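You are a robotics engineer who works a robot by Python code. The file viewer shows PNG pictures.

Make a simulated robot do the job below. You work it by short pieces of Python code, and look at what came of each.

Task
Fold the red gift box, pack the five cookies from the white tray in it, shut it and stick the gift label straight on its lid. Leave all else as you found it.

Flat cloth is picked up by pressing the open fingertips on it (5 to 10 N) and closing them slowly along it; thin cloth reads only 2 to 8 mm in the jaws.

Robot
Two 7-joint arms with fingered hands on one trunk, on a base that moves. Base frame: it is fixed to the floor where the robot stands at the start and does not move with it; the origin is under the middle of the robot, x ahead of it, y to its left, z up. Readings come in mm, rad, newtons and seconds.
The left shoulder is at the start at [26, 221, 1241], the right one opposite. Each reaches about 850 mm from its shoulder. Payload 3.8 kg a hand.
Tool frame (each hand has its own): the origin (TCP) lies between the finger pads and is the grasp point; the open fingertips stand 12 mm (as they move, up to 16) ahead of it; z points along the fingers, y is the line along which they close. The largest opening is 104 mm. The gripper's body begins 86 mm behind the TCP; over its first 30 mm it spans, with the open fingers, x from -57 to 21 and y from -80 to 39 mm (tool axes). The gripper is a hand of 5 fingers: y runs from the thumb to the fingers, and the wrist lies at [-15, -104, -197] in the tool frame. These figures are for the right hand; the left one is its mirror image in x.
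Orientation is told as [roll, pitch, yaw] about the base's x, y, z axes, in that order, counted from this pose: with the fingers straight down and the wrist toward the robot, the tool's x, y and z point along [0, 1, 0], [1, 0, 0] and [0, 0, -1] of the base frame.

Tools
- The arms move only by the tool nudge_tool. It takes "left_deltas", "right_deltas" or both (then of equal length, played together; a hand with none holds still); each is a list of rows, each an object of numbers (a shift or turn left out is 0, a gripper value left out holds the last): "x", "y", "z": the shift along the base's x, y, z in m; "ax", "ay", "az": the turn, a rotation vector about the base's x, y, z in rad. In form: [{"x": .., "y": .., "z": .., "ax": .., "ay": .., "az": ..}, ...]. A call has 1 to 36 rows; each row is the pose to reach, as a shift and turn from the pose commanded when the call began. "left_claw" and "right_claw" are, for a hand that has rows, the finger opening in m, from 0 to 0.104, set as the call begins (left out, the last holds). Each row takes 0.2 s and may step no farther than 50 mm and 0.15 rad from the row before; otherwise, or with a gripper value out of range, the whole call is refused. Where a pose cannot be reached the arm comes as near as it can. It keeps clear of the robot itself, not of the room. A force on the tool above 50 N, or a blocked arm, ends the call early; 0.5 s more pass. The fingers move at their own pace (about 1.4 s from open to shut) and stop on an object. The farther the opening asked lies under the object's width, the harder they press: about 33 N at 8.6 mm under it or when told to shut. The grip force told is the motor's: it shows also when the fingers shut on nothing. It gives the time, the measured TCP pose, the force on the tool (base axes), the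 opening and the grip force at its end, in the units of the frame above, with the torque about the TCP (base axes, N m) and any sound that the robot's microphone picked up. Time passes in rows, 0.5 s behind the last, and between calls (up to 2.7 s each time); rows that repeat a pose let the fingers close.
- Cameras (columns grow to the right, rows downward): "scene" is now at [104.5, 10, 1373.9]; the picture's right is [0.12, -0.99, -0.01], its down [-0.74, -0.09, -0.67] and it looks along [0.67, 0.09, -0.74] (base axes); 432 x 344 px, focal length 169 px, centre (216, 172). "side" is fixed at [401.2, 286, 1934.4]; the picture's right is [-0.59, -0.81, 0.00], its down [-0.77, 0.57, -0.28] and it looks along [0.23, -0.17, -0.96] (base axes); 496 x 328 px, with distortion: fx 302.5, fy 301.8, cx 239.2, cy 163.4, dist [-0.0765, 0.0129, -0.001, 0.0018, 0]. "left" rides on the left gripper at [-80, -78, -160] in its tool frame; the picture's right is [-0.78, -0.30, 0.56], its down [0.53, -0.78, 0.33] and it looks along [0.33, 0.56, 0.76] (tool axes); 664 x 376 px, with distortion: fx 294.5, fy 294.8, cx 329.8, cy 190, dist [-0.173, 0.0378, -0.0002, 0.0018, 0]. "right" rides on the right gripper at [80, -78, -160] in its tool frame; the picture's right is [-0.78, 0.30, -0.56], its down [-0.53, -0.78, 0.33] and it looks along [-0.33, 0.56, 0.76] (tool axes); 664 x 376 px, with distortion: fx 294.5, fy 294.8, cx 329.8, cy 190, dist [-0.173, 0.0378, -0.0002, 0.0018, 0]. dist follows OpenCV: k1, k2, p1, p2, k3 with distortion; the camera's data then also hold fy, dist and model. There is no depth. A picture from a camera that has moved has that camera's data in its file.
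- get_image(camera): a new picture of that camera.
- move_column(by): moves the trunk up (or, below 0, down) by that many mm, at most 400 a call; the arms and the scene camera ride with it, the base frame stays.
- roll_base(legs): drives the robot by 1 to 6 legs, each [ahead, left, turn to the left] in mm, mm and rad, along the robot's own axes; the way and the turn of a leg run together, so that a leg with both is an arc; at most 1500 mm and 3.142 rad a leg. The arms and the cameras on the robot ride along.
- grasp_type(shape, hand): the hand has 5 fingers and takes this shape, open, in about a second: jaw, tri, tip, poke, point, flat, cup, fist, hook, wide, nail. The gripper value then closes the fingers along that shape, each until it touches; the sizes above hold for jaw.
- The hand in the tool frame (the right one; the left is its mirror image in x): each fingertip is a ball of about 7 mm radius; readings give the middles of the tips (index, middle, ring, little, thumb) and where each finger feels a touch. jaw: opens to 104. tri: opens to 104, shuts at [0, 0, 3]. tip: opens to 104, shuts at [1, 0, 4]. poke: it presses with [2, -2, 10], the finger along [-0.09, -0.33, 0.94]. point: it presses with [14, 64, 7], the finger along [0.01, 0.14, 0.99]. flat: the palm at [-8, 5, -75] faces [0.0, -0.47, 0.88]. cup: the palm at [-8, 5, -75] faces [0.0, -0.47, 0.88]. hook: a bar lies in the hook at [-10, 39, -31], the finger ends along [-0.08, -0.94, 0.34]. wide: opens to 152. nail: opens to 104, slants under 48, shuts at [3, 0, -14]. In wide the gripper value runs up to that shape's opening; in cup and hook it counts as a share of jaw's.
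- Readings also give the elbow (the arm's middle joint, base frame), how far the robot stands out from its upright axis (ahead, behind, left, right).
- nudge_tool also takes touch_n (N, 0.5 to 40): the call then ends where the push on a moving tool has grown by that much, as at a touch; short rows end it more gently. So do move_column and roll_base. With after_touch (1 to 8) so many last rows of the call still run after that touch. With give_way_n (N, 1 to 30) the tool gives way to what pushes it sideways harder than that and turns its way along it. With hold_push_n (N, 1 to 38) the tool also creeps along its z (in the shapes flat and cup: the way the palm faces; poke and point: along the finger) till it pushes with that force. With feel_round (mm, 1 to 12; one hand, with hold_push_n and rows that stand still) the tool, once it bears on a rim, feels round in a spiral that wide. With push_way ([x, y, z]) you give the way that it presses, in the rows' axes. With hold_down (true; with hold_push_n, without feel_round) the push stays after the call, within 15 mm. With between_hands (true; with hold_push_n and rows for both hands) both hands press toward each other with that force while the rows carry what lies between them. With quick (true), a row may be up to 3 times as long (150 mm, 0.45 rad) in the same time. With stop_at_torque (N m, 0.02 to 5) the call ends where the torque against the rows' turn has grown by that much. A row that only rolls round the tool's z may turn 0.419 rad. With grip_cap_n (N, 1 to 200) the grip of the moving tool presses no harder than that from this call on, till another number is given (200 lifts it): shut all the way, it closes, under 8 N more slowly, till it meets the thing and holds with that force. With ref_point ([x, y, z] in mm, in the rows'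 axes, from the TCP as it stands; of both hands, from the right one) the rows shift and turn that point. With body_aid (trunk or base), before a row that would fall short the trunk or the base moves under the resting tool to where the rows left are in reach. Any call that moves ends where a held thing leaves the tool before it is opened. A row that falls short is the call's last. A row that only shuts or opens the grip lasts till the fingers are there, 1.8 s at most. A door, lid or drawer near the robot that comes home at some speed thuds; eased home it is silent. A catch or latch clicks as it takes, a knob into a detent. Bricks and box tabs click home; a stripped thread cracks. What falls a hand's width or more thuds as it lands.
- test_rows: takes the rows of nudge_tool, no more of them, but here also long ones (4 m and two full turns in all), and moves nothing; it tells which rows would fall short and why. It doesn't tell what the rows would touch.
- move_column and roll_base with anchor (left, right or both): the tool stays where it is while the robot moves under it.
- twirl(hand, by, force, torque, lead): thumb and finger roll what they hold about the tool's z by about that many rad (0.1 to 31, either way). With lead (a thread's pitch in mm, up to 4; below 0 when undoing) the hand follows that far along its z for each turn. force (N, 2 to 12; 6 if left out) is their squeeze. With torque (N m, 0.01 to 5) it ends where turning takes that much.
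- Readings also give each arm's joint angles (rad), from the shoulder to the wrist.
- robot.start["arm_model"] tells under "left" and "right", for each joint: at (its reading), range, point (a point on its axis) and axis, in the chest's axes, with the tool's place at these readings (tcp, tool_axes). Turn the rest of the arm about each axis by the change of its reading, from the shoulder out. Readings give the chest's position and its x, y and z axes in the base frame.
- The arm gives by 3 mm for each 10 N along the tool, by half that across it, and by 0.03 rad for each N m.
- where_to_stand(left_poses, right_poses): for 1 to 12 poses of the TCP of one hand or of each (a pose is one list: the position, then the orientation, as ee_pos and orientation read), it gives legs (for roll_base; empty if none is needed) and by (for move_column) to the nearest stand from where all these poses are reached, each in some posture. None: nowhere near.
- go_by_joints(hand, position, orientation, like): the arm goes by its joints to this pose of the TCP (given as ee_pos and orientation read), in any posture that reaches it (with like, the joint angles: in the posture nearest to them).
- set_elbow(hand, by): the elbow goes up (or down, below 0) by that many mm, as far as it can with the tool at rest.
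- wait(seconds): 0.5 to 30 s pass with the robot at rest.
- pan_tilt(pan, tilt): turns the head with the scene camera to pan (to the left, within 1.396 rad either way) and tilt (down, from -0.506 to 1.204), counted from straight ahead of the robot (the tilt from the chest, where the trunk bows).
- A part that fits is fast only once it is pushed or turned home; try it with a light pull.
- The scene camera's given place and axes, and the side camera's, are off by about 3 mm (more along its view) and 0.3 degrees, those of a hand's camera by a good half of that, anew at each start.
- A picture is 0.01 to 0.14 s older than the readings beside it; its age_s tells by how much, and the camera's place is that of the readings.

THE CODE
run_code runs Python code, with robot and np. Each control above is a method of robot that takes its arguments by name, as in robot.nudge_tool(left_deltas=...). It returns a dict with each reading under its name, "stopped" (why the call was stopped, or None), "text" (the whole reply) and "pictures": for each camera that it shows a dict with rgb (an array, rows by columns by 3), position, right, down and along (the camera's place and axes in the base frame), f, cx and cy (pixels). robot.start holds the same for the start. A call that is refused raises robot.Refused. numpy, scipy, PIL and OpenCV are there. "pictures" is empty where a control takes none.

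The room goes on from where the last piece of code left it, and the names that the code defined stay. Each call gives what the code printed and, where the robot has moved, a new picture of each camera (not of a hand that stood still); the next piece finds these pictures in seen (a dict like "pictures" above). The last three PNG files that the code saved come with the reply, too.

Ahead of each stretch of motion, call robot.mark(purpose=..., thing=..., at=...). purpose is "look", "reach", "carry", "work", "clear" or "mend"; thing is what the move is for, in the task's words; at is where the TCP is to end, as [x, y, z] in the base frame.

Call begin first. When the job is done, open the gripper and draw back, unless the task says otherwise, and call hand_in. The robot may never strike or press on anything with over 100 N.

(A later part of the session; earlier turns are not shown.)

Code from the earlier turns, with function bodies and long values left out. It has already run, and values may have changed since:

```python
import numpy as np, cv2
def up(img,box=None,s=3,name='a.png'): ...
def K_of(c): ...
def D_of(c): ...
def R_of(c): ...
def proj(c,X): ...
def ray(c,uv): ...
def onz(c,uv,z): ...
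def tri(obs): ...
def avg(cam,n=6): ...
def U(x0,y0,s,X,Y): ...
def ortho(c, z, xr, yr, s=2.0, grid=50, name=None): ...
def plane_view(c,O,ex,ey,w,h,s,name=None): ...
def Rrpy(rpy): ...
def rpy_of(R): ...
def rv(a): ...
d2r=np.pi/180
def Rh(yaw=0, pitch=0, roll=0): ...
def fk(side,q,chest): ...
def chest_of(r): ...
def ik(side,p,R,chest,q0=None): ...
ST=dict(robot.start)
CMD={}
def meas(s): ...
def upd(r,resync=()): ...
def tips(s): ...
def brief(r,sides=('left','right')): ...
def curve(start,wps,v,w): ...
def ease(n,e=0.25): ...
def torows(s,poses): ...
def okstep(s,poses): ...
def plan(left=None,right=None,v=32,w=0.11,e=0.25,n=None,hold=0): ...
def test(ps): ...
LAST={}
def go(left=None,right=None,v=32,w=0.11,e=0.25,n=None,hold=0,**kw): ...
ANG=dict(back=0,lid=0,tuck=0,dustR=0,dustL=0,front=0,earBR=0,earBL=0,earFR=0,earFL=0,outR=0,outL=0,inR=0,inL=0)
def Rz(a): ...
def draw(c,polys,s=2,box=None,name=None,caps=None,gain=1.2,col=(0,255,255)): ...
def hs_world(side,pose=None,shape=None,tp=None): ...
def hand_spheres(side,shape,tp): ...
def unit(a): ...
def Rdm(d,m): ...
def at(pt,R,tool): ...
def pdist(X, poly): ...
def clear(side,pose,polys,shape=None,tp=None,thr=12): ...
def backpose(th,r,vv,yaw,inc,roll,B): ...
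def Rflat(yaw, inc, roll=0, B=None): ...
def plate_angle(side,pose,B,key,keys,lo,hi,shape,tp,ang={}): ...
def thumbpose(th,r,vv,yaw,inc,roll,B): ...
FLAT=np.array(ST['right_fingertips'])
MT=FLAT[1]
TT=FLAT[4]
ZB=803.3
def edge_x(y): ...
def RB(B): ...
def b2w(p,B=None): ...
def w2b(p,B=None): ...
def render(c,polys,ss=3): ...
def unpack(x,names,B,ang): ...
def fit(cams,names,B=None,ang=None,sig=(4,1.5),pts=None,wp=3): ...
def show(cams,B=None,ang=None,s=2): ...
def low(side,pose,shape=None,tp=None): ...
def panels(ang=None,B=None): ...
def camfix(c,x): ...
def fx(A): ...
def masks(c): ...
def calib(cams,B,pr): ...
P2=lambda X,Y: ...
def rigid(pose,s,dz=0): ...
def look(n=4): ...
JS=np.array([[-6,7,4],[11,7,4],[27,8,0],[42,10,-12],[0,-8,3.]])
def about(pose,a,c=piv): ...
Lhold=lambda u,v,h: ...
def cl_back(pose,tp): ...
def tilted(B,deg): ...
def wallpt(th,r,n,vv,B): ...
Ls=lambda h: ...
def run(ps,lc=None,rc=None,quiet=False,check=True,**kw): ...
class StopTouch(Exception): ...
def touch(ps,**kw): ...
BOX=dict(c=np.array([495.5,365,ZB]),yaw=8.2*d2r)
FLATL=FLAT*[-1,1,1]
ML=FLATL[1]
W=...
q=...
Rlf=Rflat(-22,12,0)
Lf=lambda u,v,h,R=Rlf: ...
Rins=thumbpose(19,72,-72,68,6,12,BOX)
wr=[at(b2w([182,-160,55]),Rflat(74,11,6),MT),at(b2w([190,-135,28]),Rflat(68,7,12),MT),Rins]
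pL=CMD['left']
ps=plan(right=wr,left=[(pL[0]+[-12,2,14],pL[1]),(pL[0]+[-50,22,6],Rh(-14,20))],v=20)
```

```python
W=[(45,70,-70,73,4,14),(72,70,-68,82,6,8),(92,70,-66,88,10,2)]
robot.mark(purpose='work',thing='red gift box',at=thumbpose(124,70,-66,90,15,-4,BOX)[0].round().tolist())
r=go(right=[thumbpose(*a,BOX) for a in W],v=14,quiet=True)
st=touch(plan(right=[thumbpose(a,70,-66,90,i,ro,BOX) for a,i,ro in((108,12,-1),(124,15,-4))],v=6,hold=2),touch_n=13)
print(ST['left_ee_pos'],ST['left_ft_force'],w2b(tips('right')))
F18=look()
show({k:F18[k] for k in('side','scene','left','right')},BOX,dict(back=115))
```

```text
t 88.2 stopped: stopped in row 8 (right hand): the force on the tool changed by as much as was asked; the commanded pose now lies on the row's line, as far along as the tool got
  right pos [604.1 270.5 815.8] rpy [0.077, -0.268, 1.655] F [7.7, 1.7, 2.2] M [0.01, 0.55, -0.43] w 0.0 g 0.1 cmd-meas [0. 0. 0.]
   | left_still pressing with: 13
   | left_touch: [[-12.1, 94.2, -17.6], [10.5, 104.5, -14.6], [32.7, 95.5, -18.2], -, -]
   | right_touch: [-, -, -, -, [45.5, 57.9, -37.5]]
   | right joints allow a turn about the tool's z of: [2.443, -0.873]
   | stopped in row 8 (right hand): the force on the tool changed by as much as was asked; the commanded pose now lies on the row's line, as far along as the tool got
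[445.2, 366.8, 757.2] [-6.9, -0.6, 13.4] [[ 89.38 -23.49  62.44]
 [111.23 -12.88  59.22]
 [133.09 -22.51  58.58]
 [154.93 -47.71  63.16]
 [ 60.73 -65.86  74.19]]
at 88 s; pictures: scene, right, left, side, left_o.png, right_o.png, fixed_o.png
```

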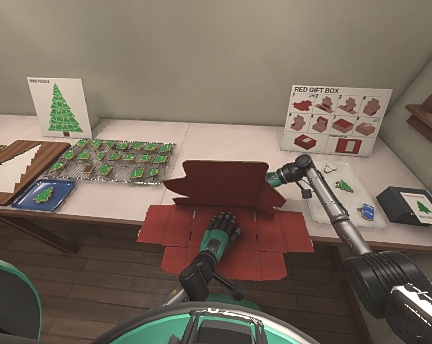

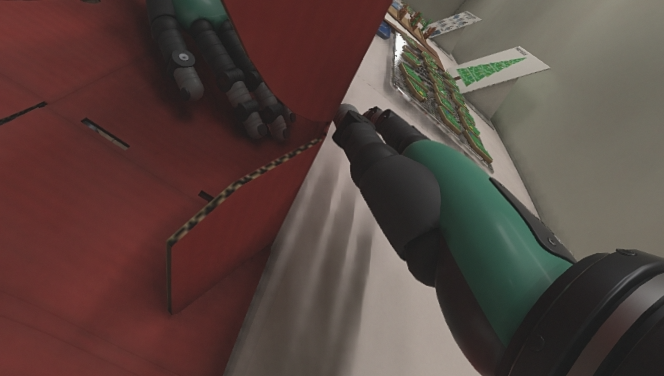

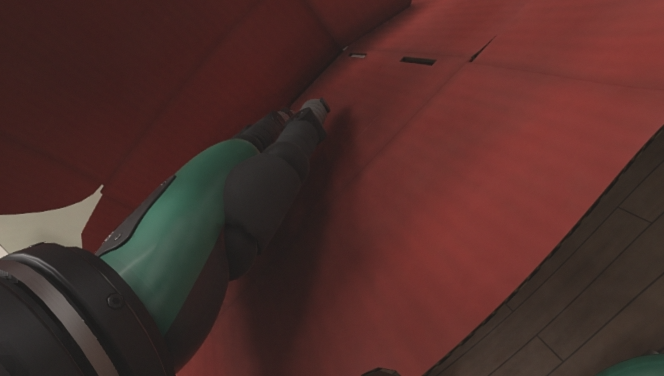

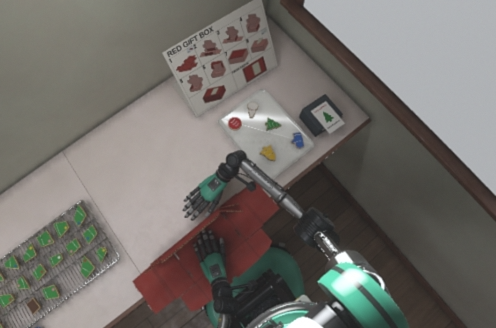

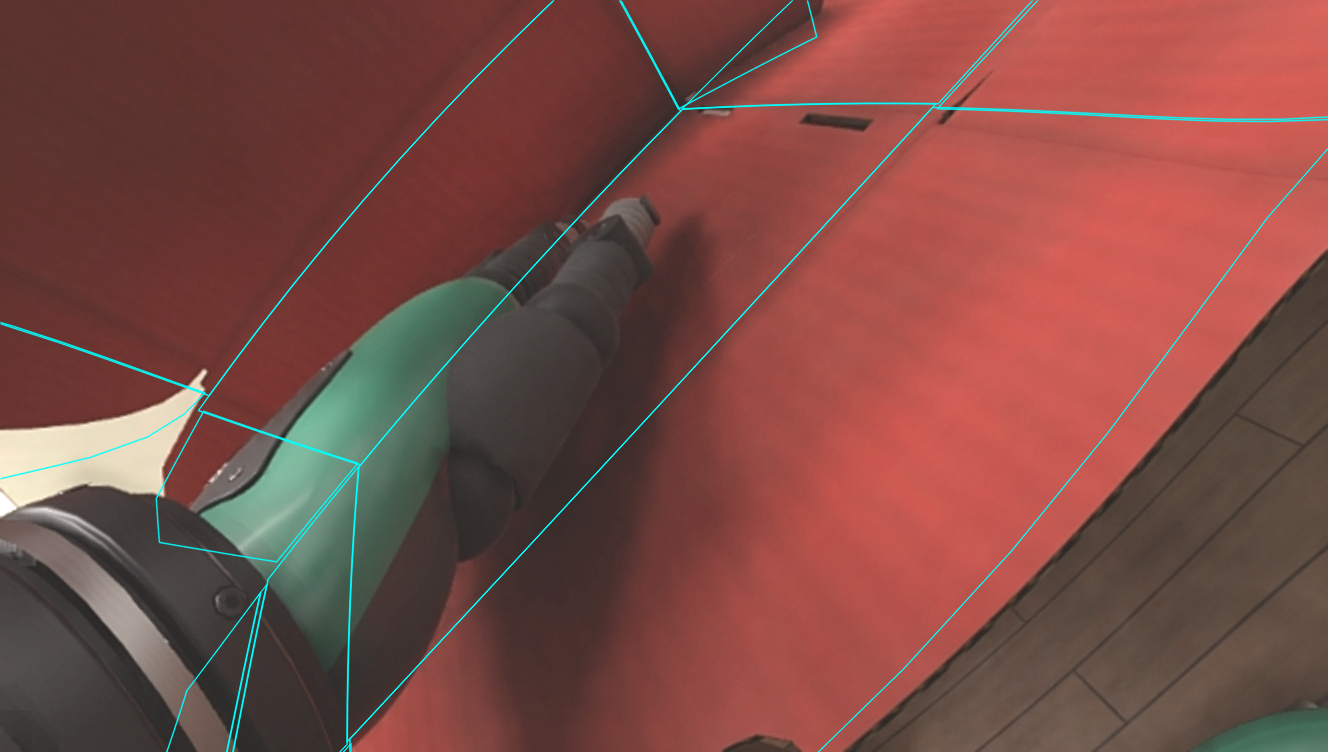

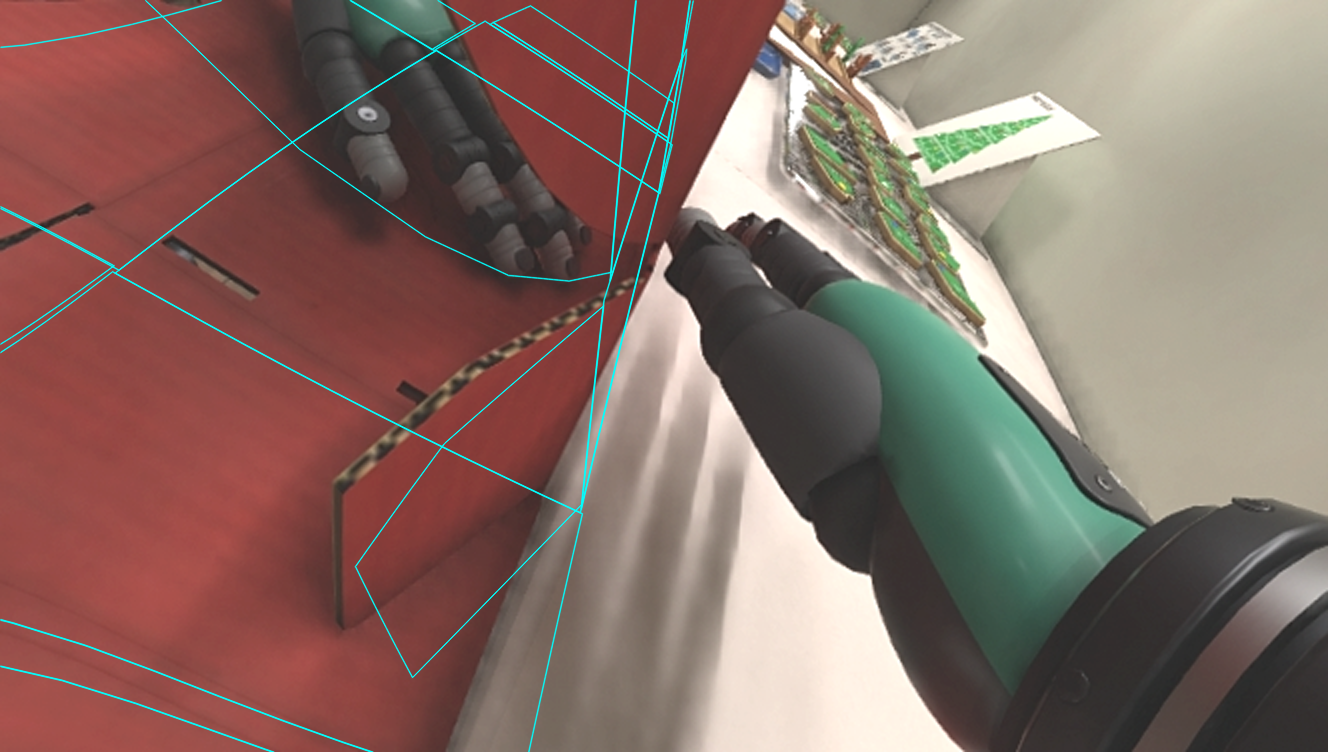

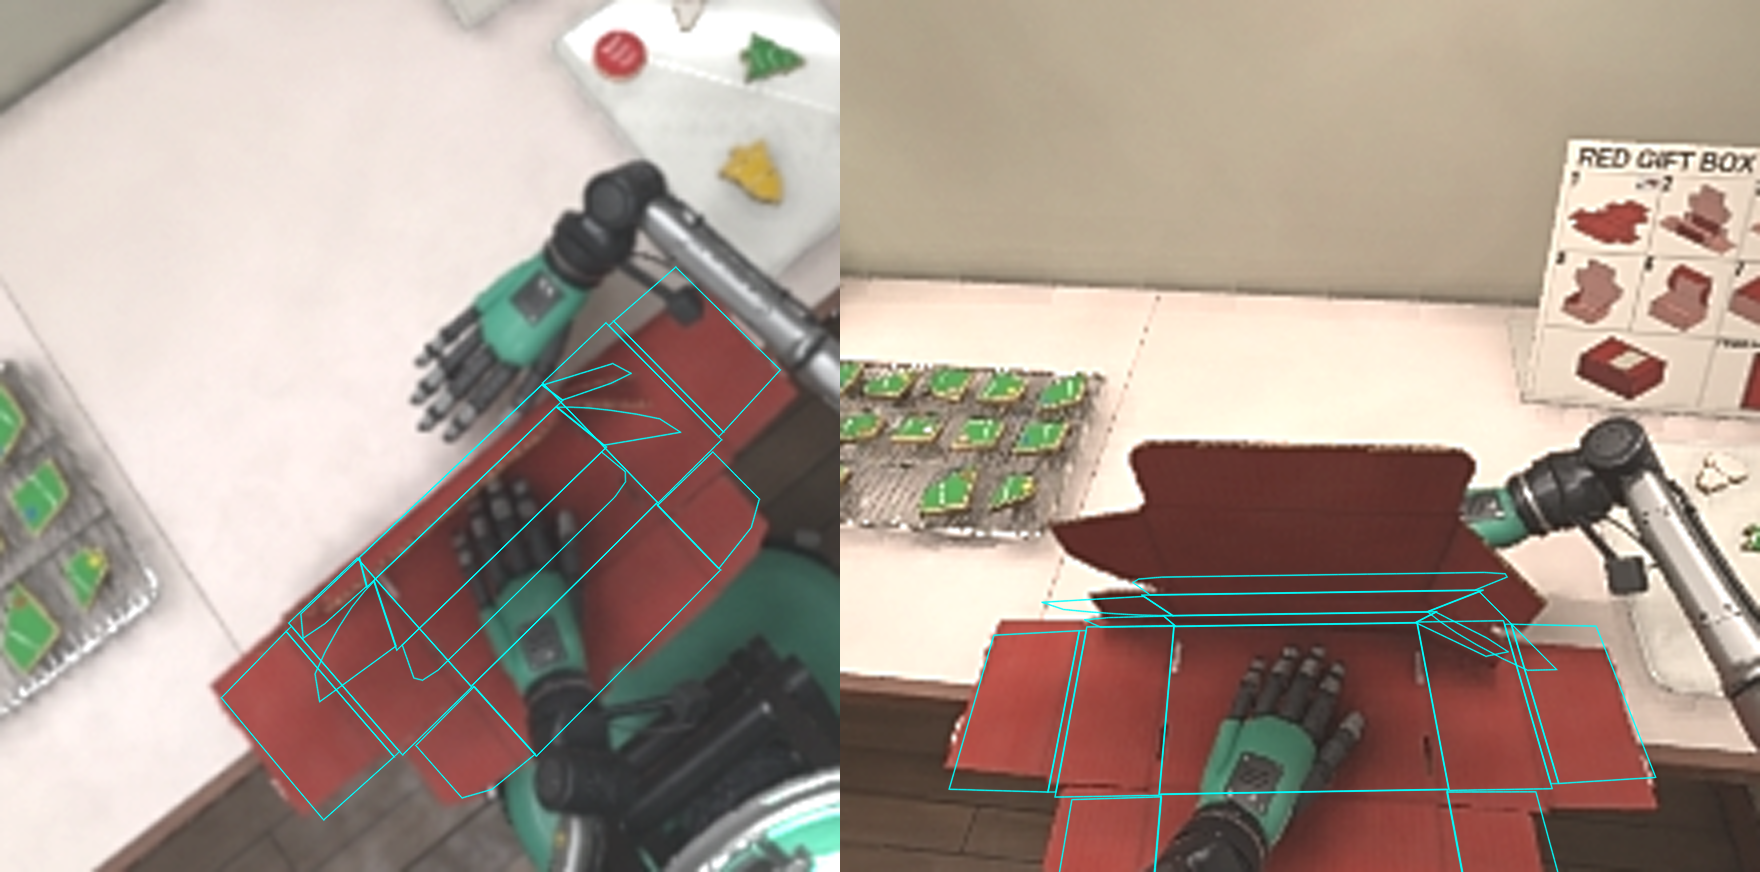

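```python
cr,cl=F18['right'],F18['left']
pts=[(cr,'base',0,P2(92,207)),(cr,'earBR',1,P2(342,628)),(cr,'earBR',2,P2(338,485)),(cr,'earBR',4,P2(655,266)),
(cl,'base',0,P2(942,122)),(cl,'back',2,P2(204,372)),(cl,'earBL',3,P2(163,468))]
Bt,at_=fit([F18['side'],F18['scene']],['x','y','z','yaw','pitch','roll','back','lid','earBR','outR'],dict(c=np.array([490.,368,ZB+1]),yaw=0.07,pitch=-0.03,roll=0),dict(back=98,lid=2,earBR=32),sig=(3,1.5),pts=pts,wp=0.3)
show({k:F18[k] for k in('side','scene','left','right')},Bt,at_)
print(panels(at_,Bt)['earBR'],panels(at_,Bt)['base'])
```

```text
{'x': 488.2, 'y': 369.0, 'z': 806.9, 'yaw': 3.6, 'pitch': 0.2, 'roll': -1.2, 'back': 100.7, 'lid': 2.2, 'earBR': 26.5, 'outR': -0.6}
[[572.77 258.66 811.05]
 [545.2  192.24 807.52]
 [534.   192.78 867.48]
 [540.74 215.04 881.76]
 [558.08 259.38 889.69]] [[418.17 246.78 809.53]
 [573.26 256.65 809.12]
 [558.32 491.12 804.21]
 [403.24 481.25 804.62]]
at 88 s; pictures: left_o.png, right_o.png, fixed_o.png
```

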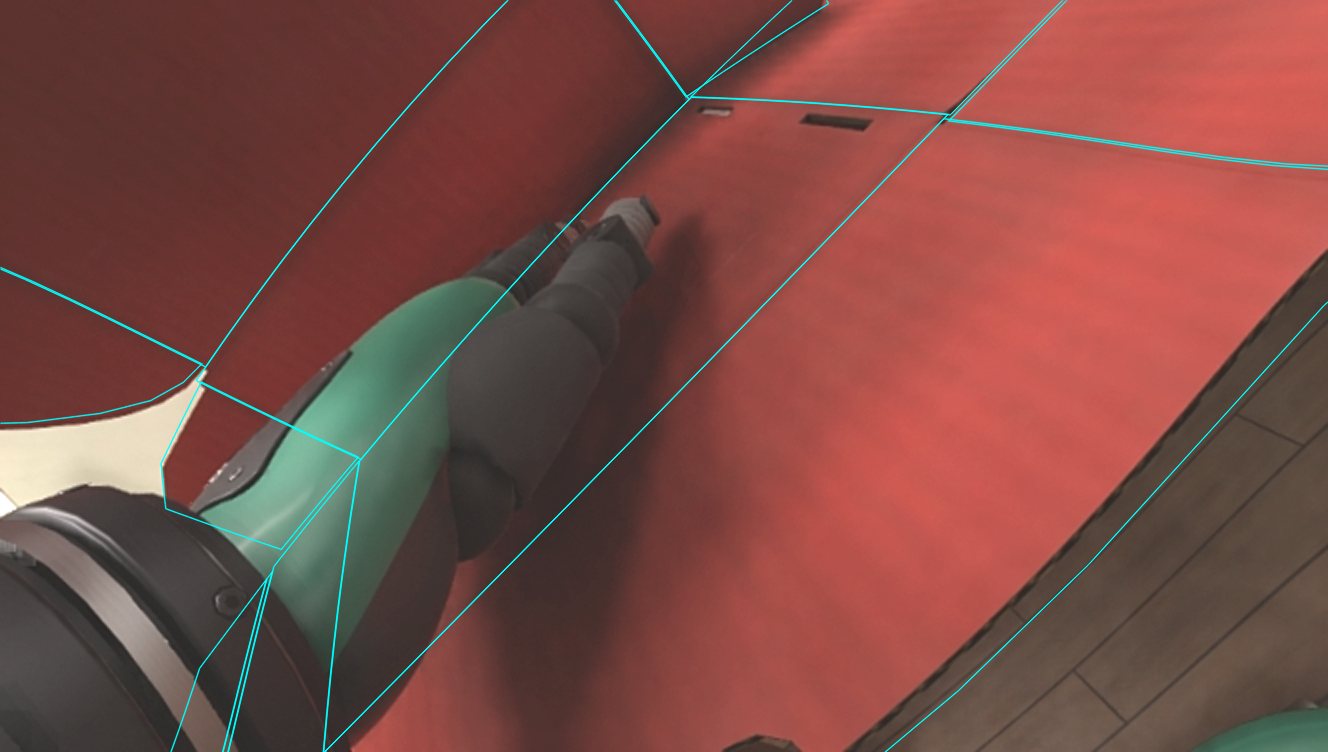

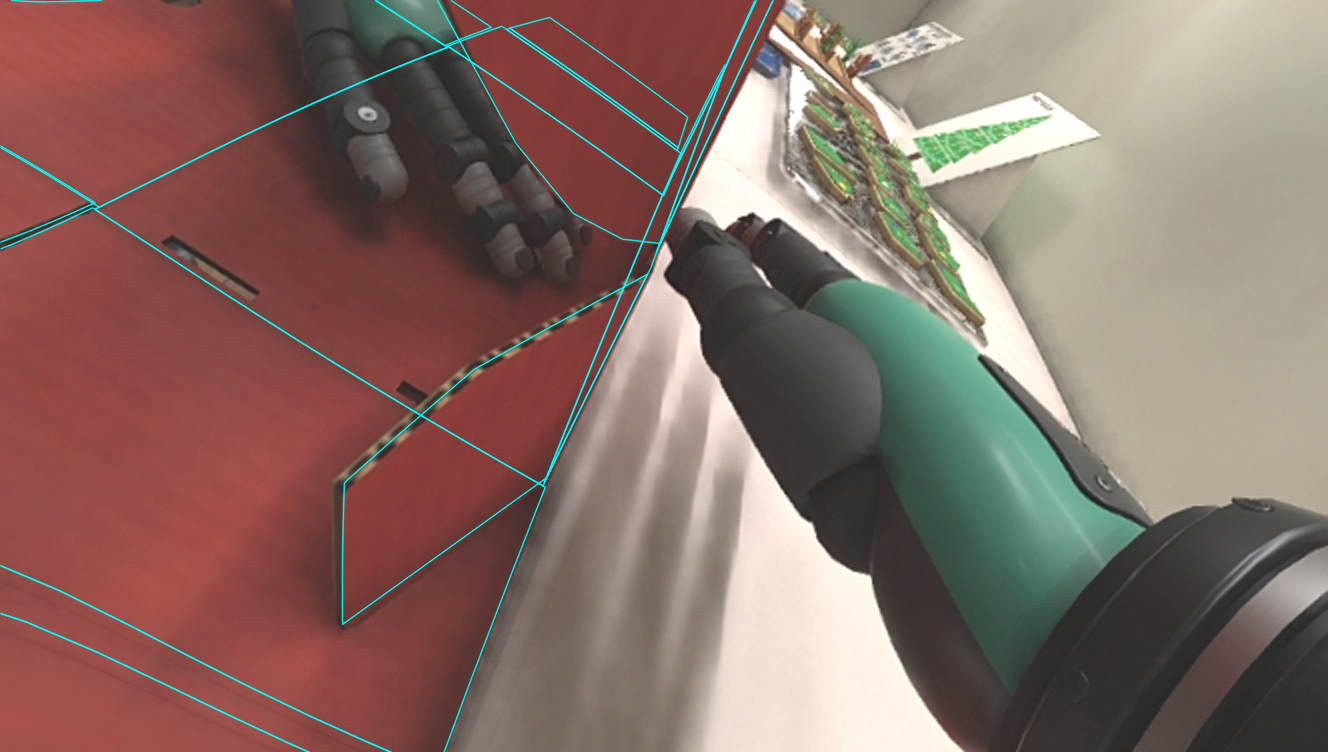

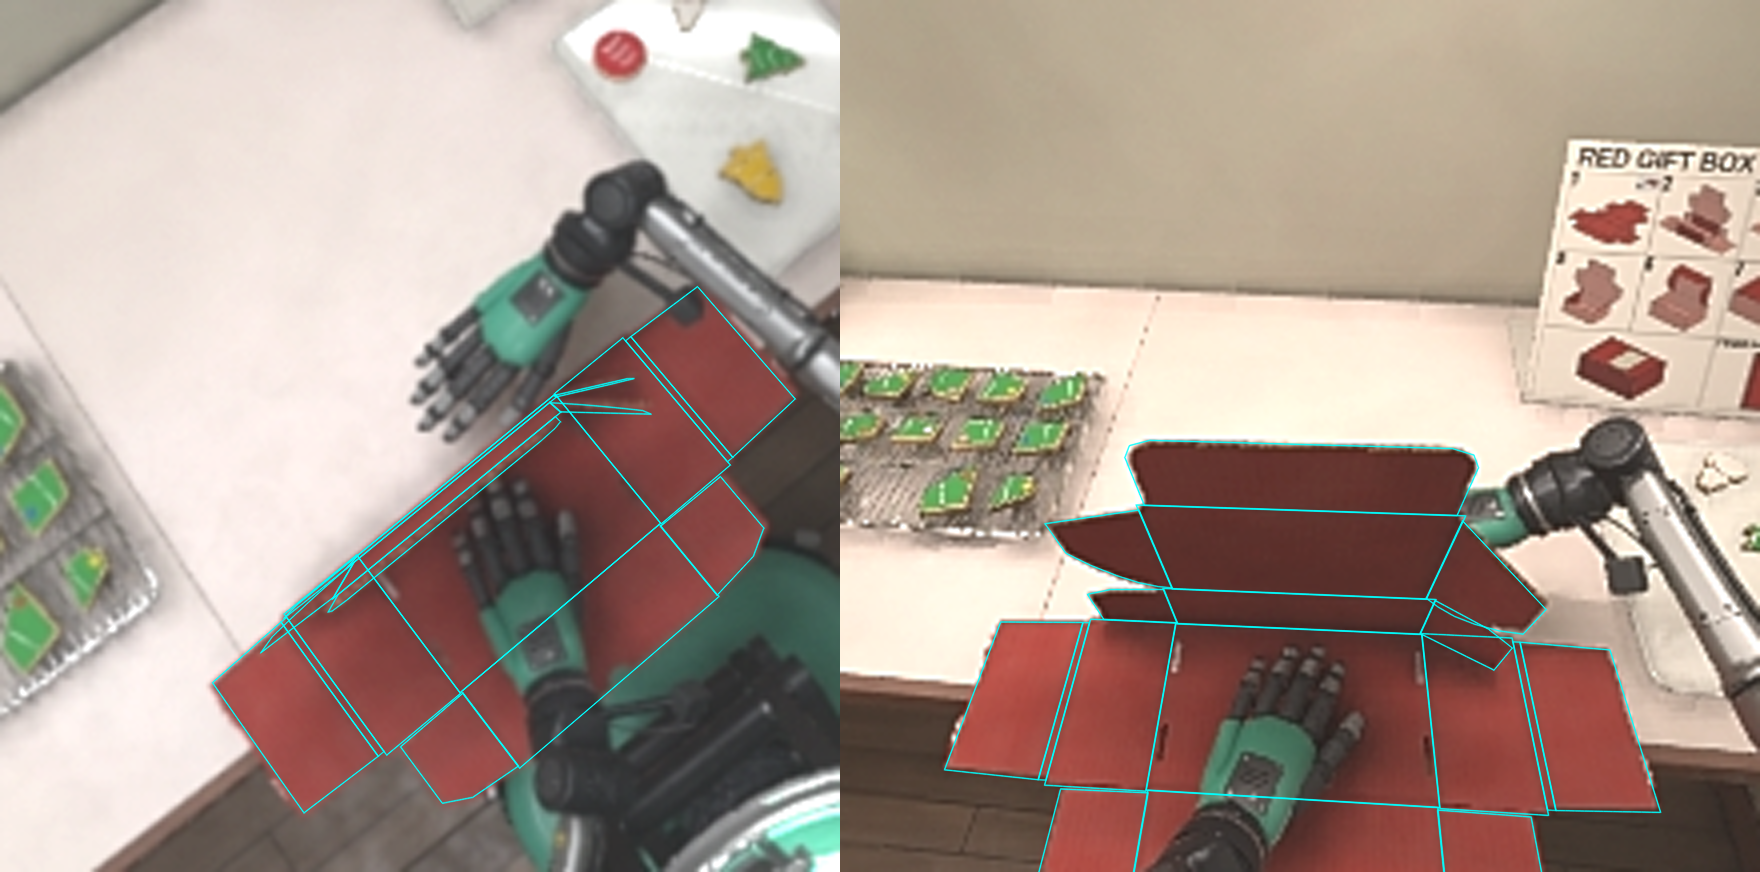

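```python
BOX=dict(c=np.array([488.5,368.5,ZB]),yaw=3.6*d2r)
CMD['left']=meas('left')
robot.mark(purpose='work',thing='red gift box',at=(CMD['right'][0]+[-26,-2,5]).round().tolist())
r=run({'left':[CMD['left']]*2},hold_push_n=8,push_way=[0,0,-1],hold_down=True)
p,R=CMD['right'];R2=Rflat(91,15,-4)
st=touch(plan(right=[(p+[-5,0,4],R),(p+[-26,-2,5],R)],v=5,hold=2),touch_n=8)
print(ST['left_ee_pos'],ST['left_ft_force'],w2b(tips('right')))
F19=look()
show({k:F19[k] for k in('side','scene','left','right')},BOX,dict(back=115))
```

```text
t 89.3 stopped: None
  left pos [445.5 365.5 759.9] rpy [0.0, -0.315, -0.254] F [-4.9, -0.9, 10.4] M [-0.11, -1.27, -0.19] w 96.2 g 0.1 cmd-meas [0. 0. 0.]
   | left_mean force: [-6.08, -0.83, 12.18]
   | left_still pressing with: 8
   | left_touch: [-, [10.1, 104.8, -14.9], -, -, -]
   | right_mean force: [7.74, 2.61, 1.07]
   | right_touch: [-, -, -, -, [46.5, 58.4, -40.0]]
   | left joints allow a turn about the tool's z of: [5.236, -0.175]
t 91.6 stopped: None
  right pos [578.4 268.6 819.1] rpy [0.072, -0.268, 1.657] F [6.4, 0.6, 1.8] M [0.08, 0.46, -0.3] w 0.0 g 0.1 cmd-meas [-0.3 -0.1  1.7]
   | left_mean force: [-5.07, -0.28, 9.03]
   | left_still pressing with: 8
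   | left_touch: [[-12.3, 94.5, -19.1], [10.6, 104.3, -15.0], -, -, -]
   | right_mean force: [7.56, 0.06, 1.3]
   | right_touch: [-, -, -, -, [46.2, 59.5, -40.2]]
   | right joints allow a turn about the tool's z of: [2.094, -1.745]
[444.1, 367.4, 763.2] [-5.2, 0.9, 7.9] [[ 71.68 -20.47  65.69]
 [ 92.61  -8.13  62.58]
 [115.18 -15.96  62.04]
 [138.97 -39.31  66.74]
 [ 47.27 -64.03  79.08]]
at 92 s; pictures: scene, right, left, side, left_o.png, right_o.png, fixed_o.png
```

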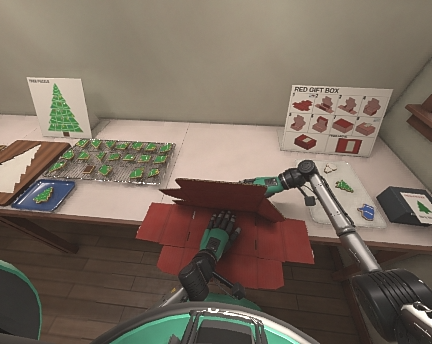

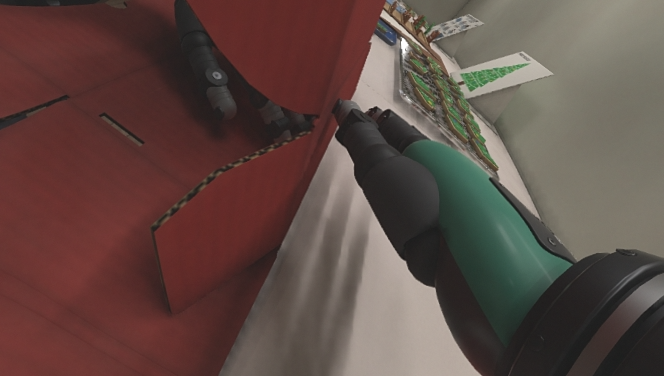

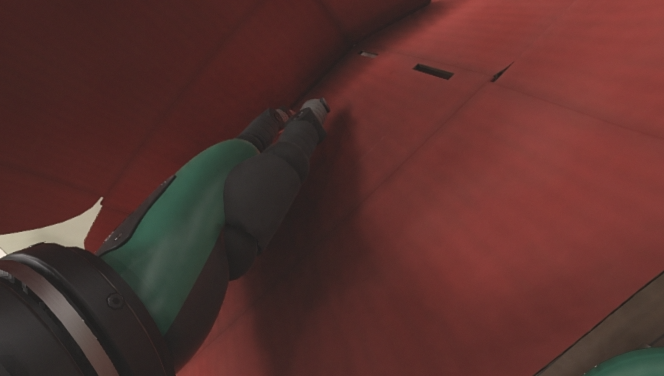

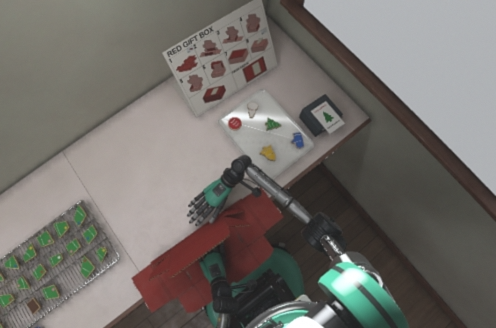

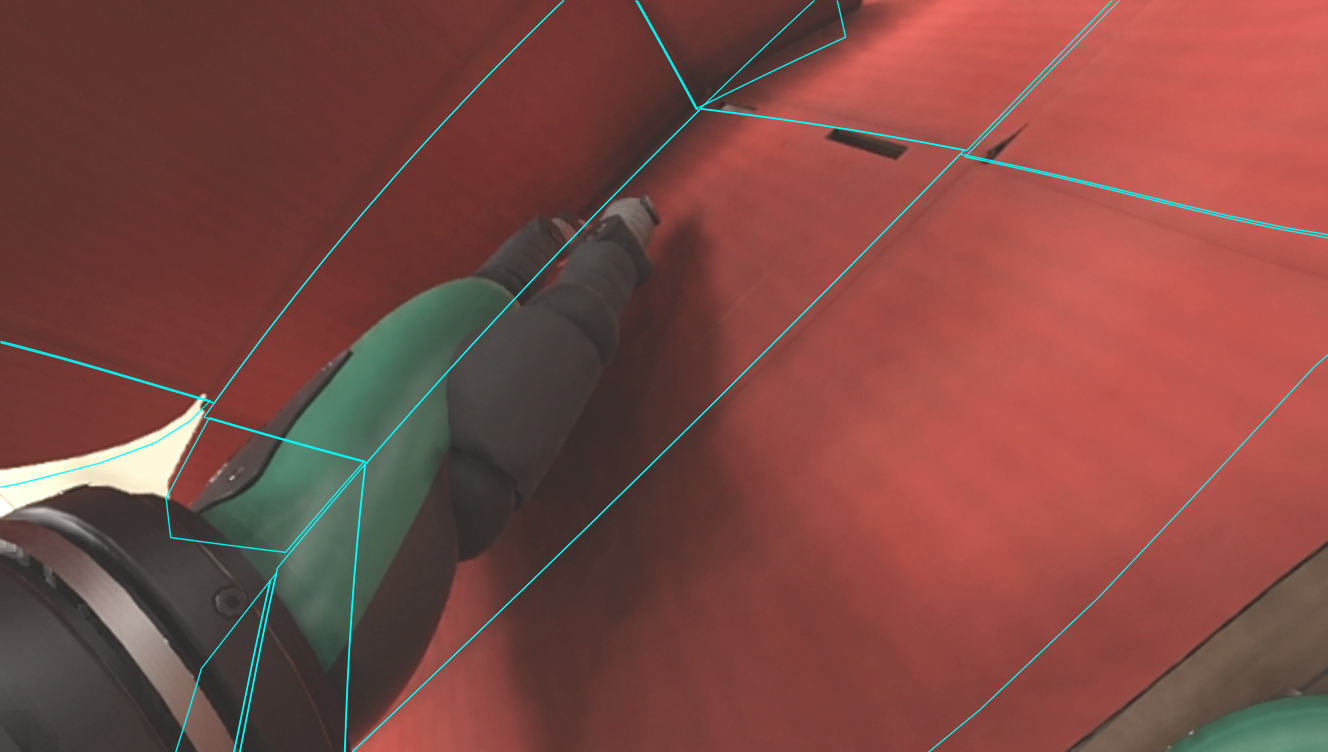

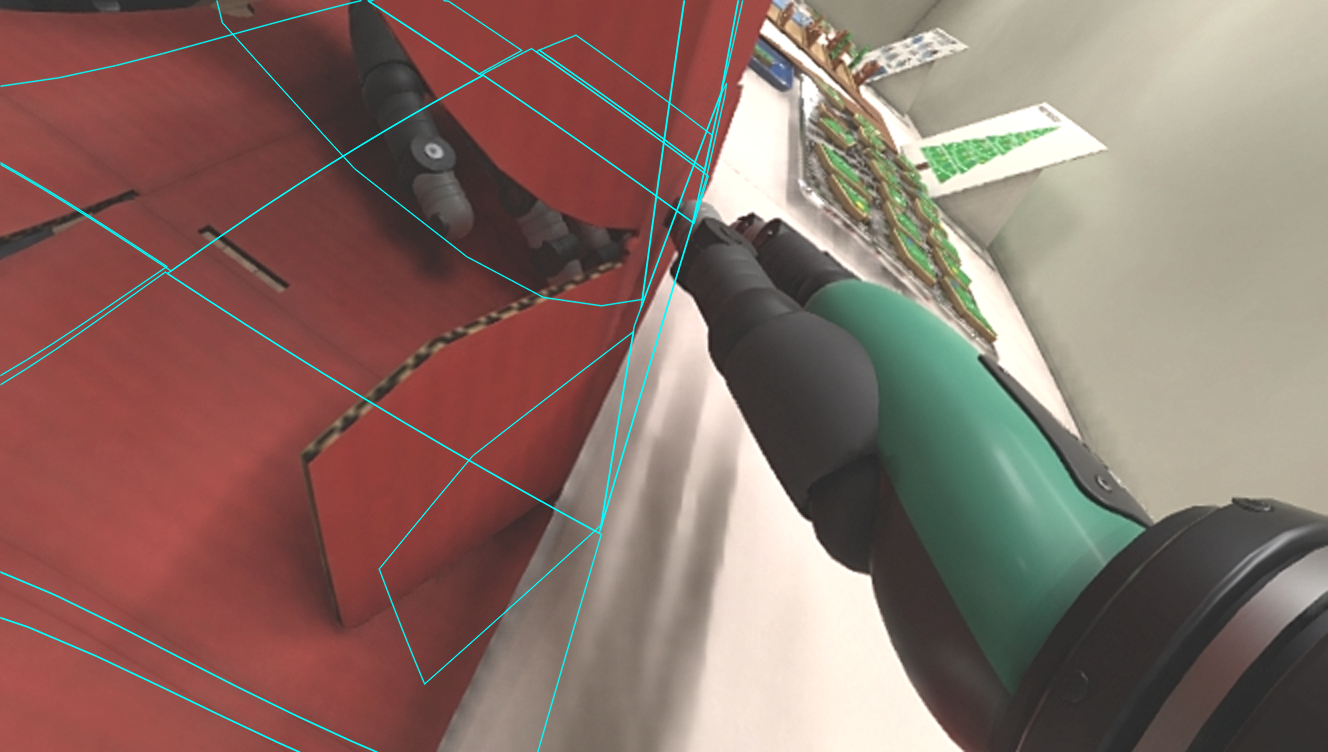

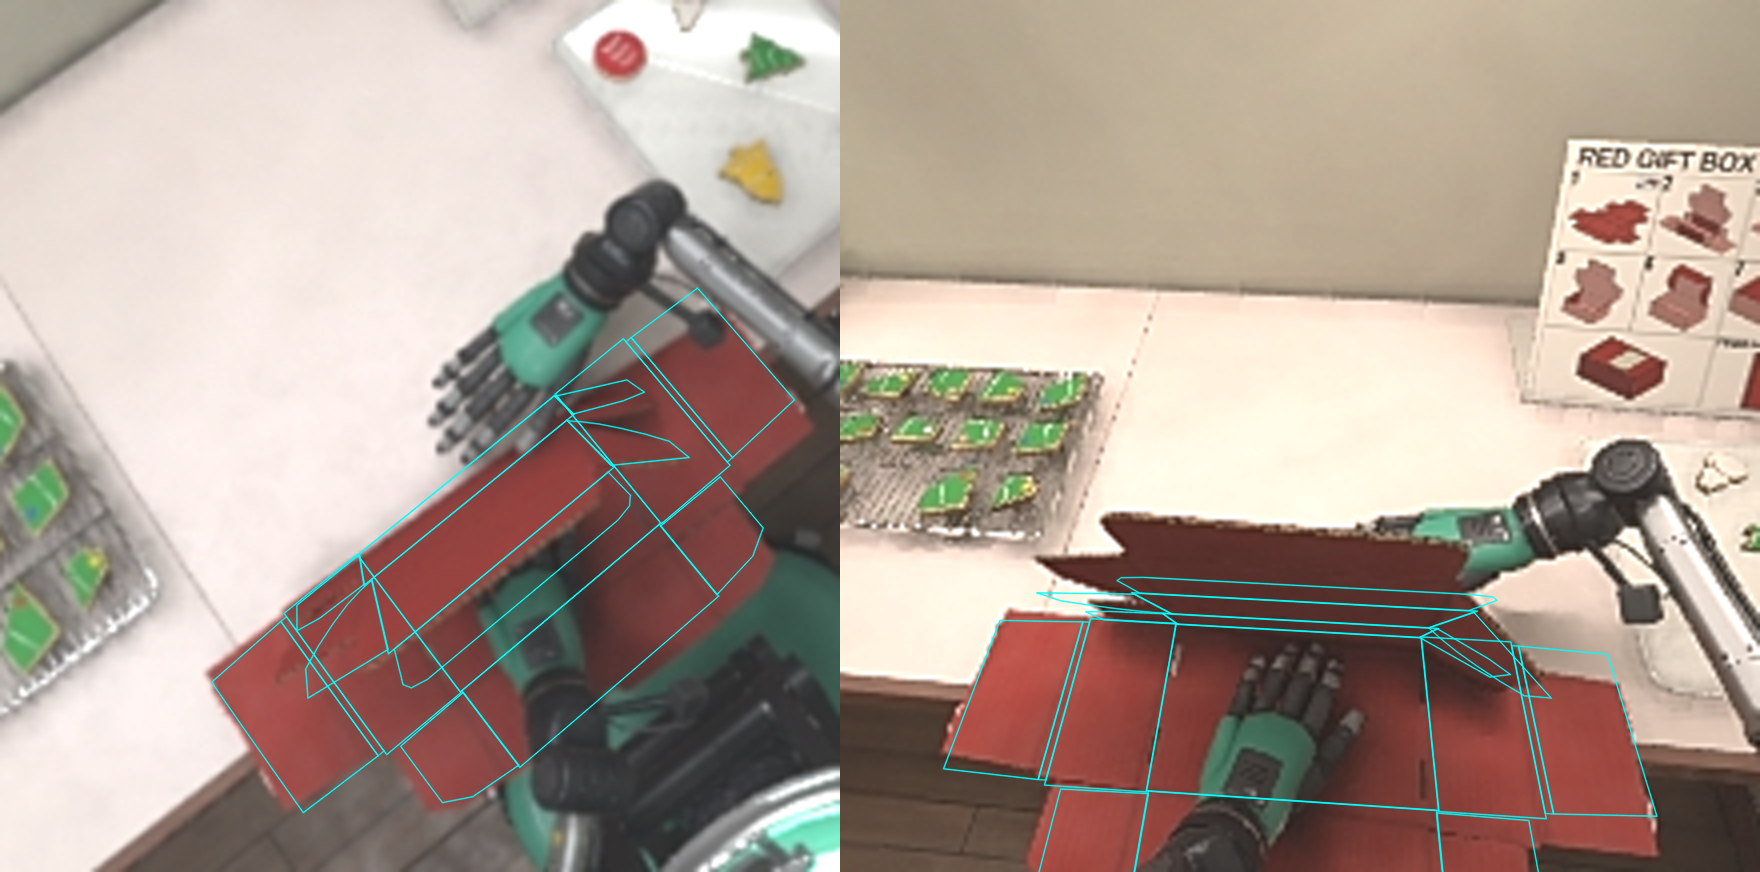

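```python
cr,cl=F19['right'],F19['left']
pts=[(cr,'base',0,P2(135,193)),(cr,'earBR',1,P2(342,626)),(cr,'earBR',2,P2(306,458)),(cr,'earBR',4,P2(630,255)),(cr,'base',1,P2(556,497)),
(cl,'base',0,P2(990,157)),(cl,'back',2,P2(203,395)),(cl,'earBL',3,P2(168,488))]
Bt,at_=fit([F19['side'],F19['scene']],['x','y','z','yaw','pitch','roll','back','lid','earBR','outR'],dict(c=np.array([484.,368,ZB+3]),yaw=-0.02,pitch=-0.03,roll=-0.03),dict(back=110,lid=2,earBR=32),sig=(3,1.5),pts=pts,wp=0.3)
show({k:F19[k] for k in('side','scene','right')},Bt,at_)
print(panels(at_,Bt)['earBR'],panels(at_,Bt)['base']);print(w2b(tips('right'),Bt),w2b(tips('left'),Bt))
```

```text
{'x': 476.7, 'y': 370.9, 'z': 809.5, 'yaw': -1.1, 'pitch': 0.4, 'roll': -2.1, 'back': 108.1, 'lid': 3.1, 'earBR': 25.7, 'outR': -3.9}
[[551.54 254.07 815.17]
 [520.3  189.49 808.98]
 [501.72 191.97 867.02]
 [508.07 214.04 881.77]
 [527.17 257.32 891.29]] [[396.74 255.   814.29]
 [552.11 251.99 813.34]
 [556.61 486.79 804.74]
 [401.24 489.8  805.69]]
[[ 84.62 -18.87  59.35]
 [104.48  -4.75  56.87]
 [127.62 -10.68  56.26]
 [153.22 -32.16  60.33]
 [ 63.79 -64.74  70.94]] [[ 46.73 -35.69   5.43]
 [ 63.57 -15.73   3.91]
 [ 58.25   7.29   6.86]
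 [ 39.87  33.7   12.4 ]
 [ -4.1  -53.25  13.1 ]]
at 92 s; pictures: right_o.png, fixed_o.png
```

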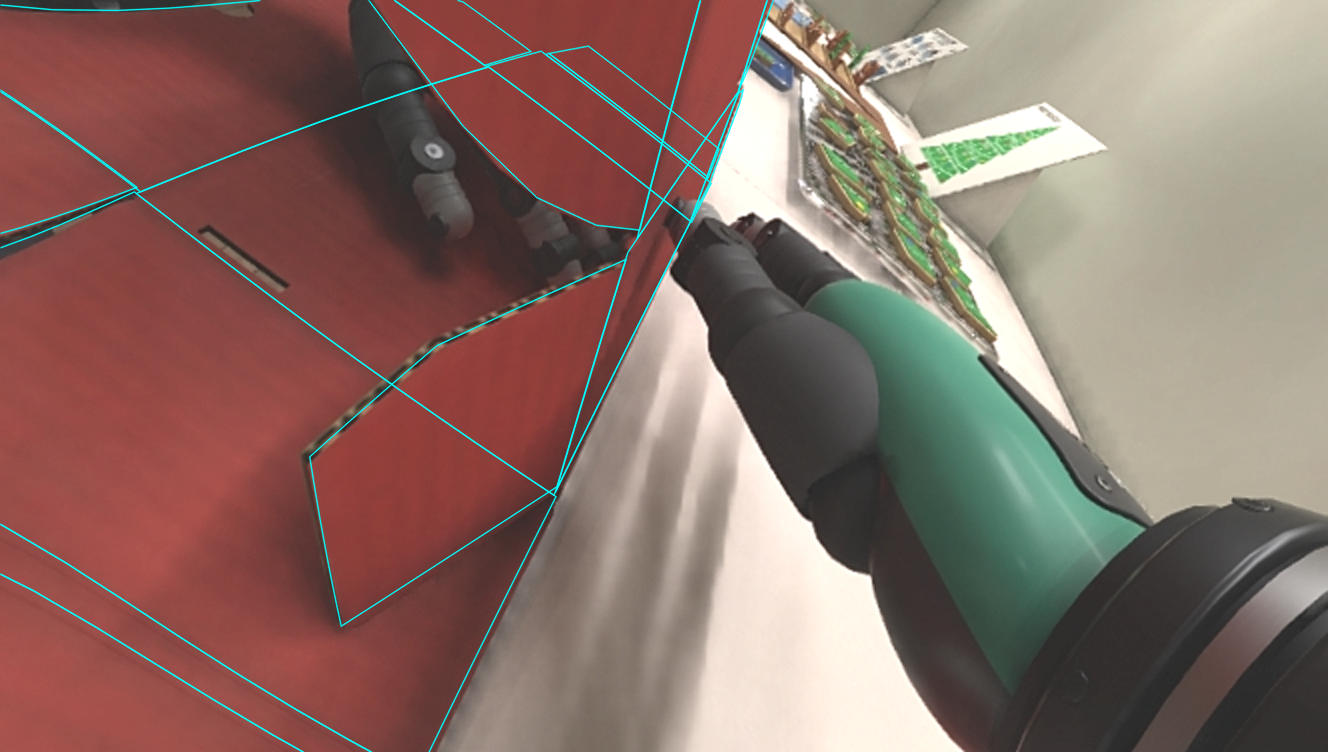

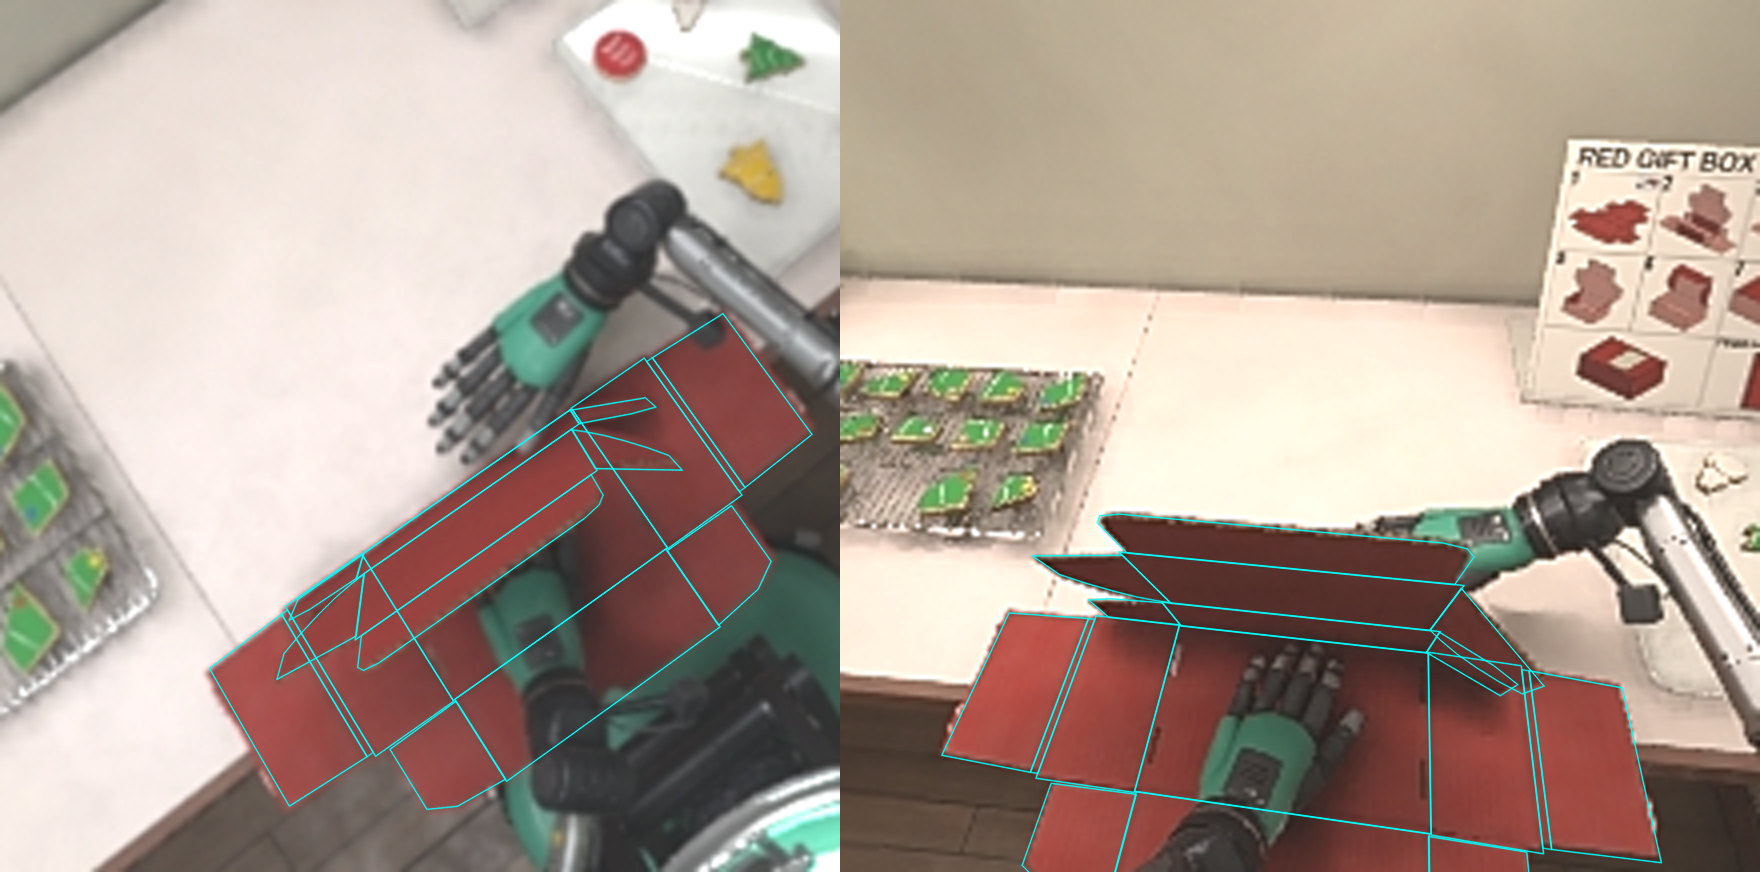

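```python
import inspect
C=look(4)
show(C,Bt,at_)
print(FLAT,MT,TT,JS)
print(ST['left_ft_force'],ST['right_ft_force'])
```

```text
[[ 11.1  93.9 -21. ]
 [ -9.6 106.2 -19. ]
 [-32.8  96.3 -23.5]
 [-54.4  73.4 -33.9]
 [ 40.1  56.4 -47.3]] [ -9.6 106.2 -19. ] [ 40.1  56.4 -47.3] [[ -6.   7.   4.]
 [ 11.   7.   4.]
 [ 27.   8.   0.]
 [ 42.  10. -12.]
 [  0.  -8.   3.]]
[-5.2, 0.9, 7.9] [6.4, 0.6, 1.8]
at 92 s; pictures: left_o.png, right_o.png, fixed_o.png
```

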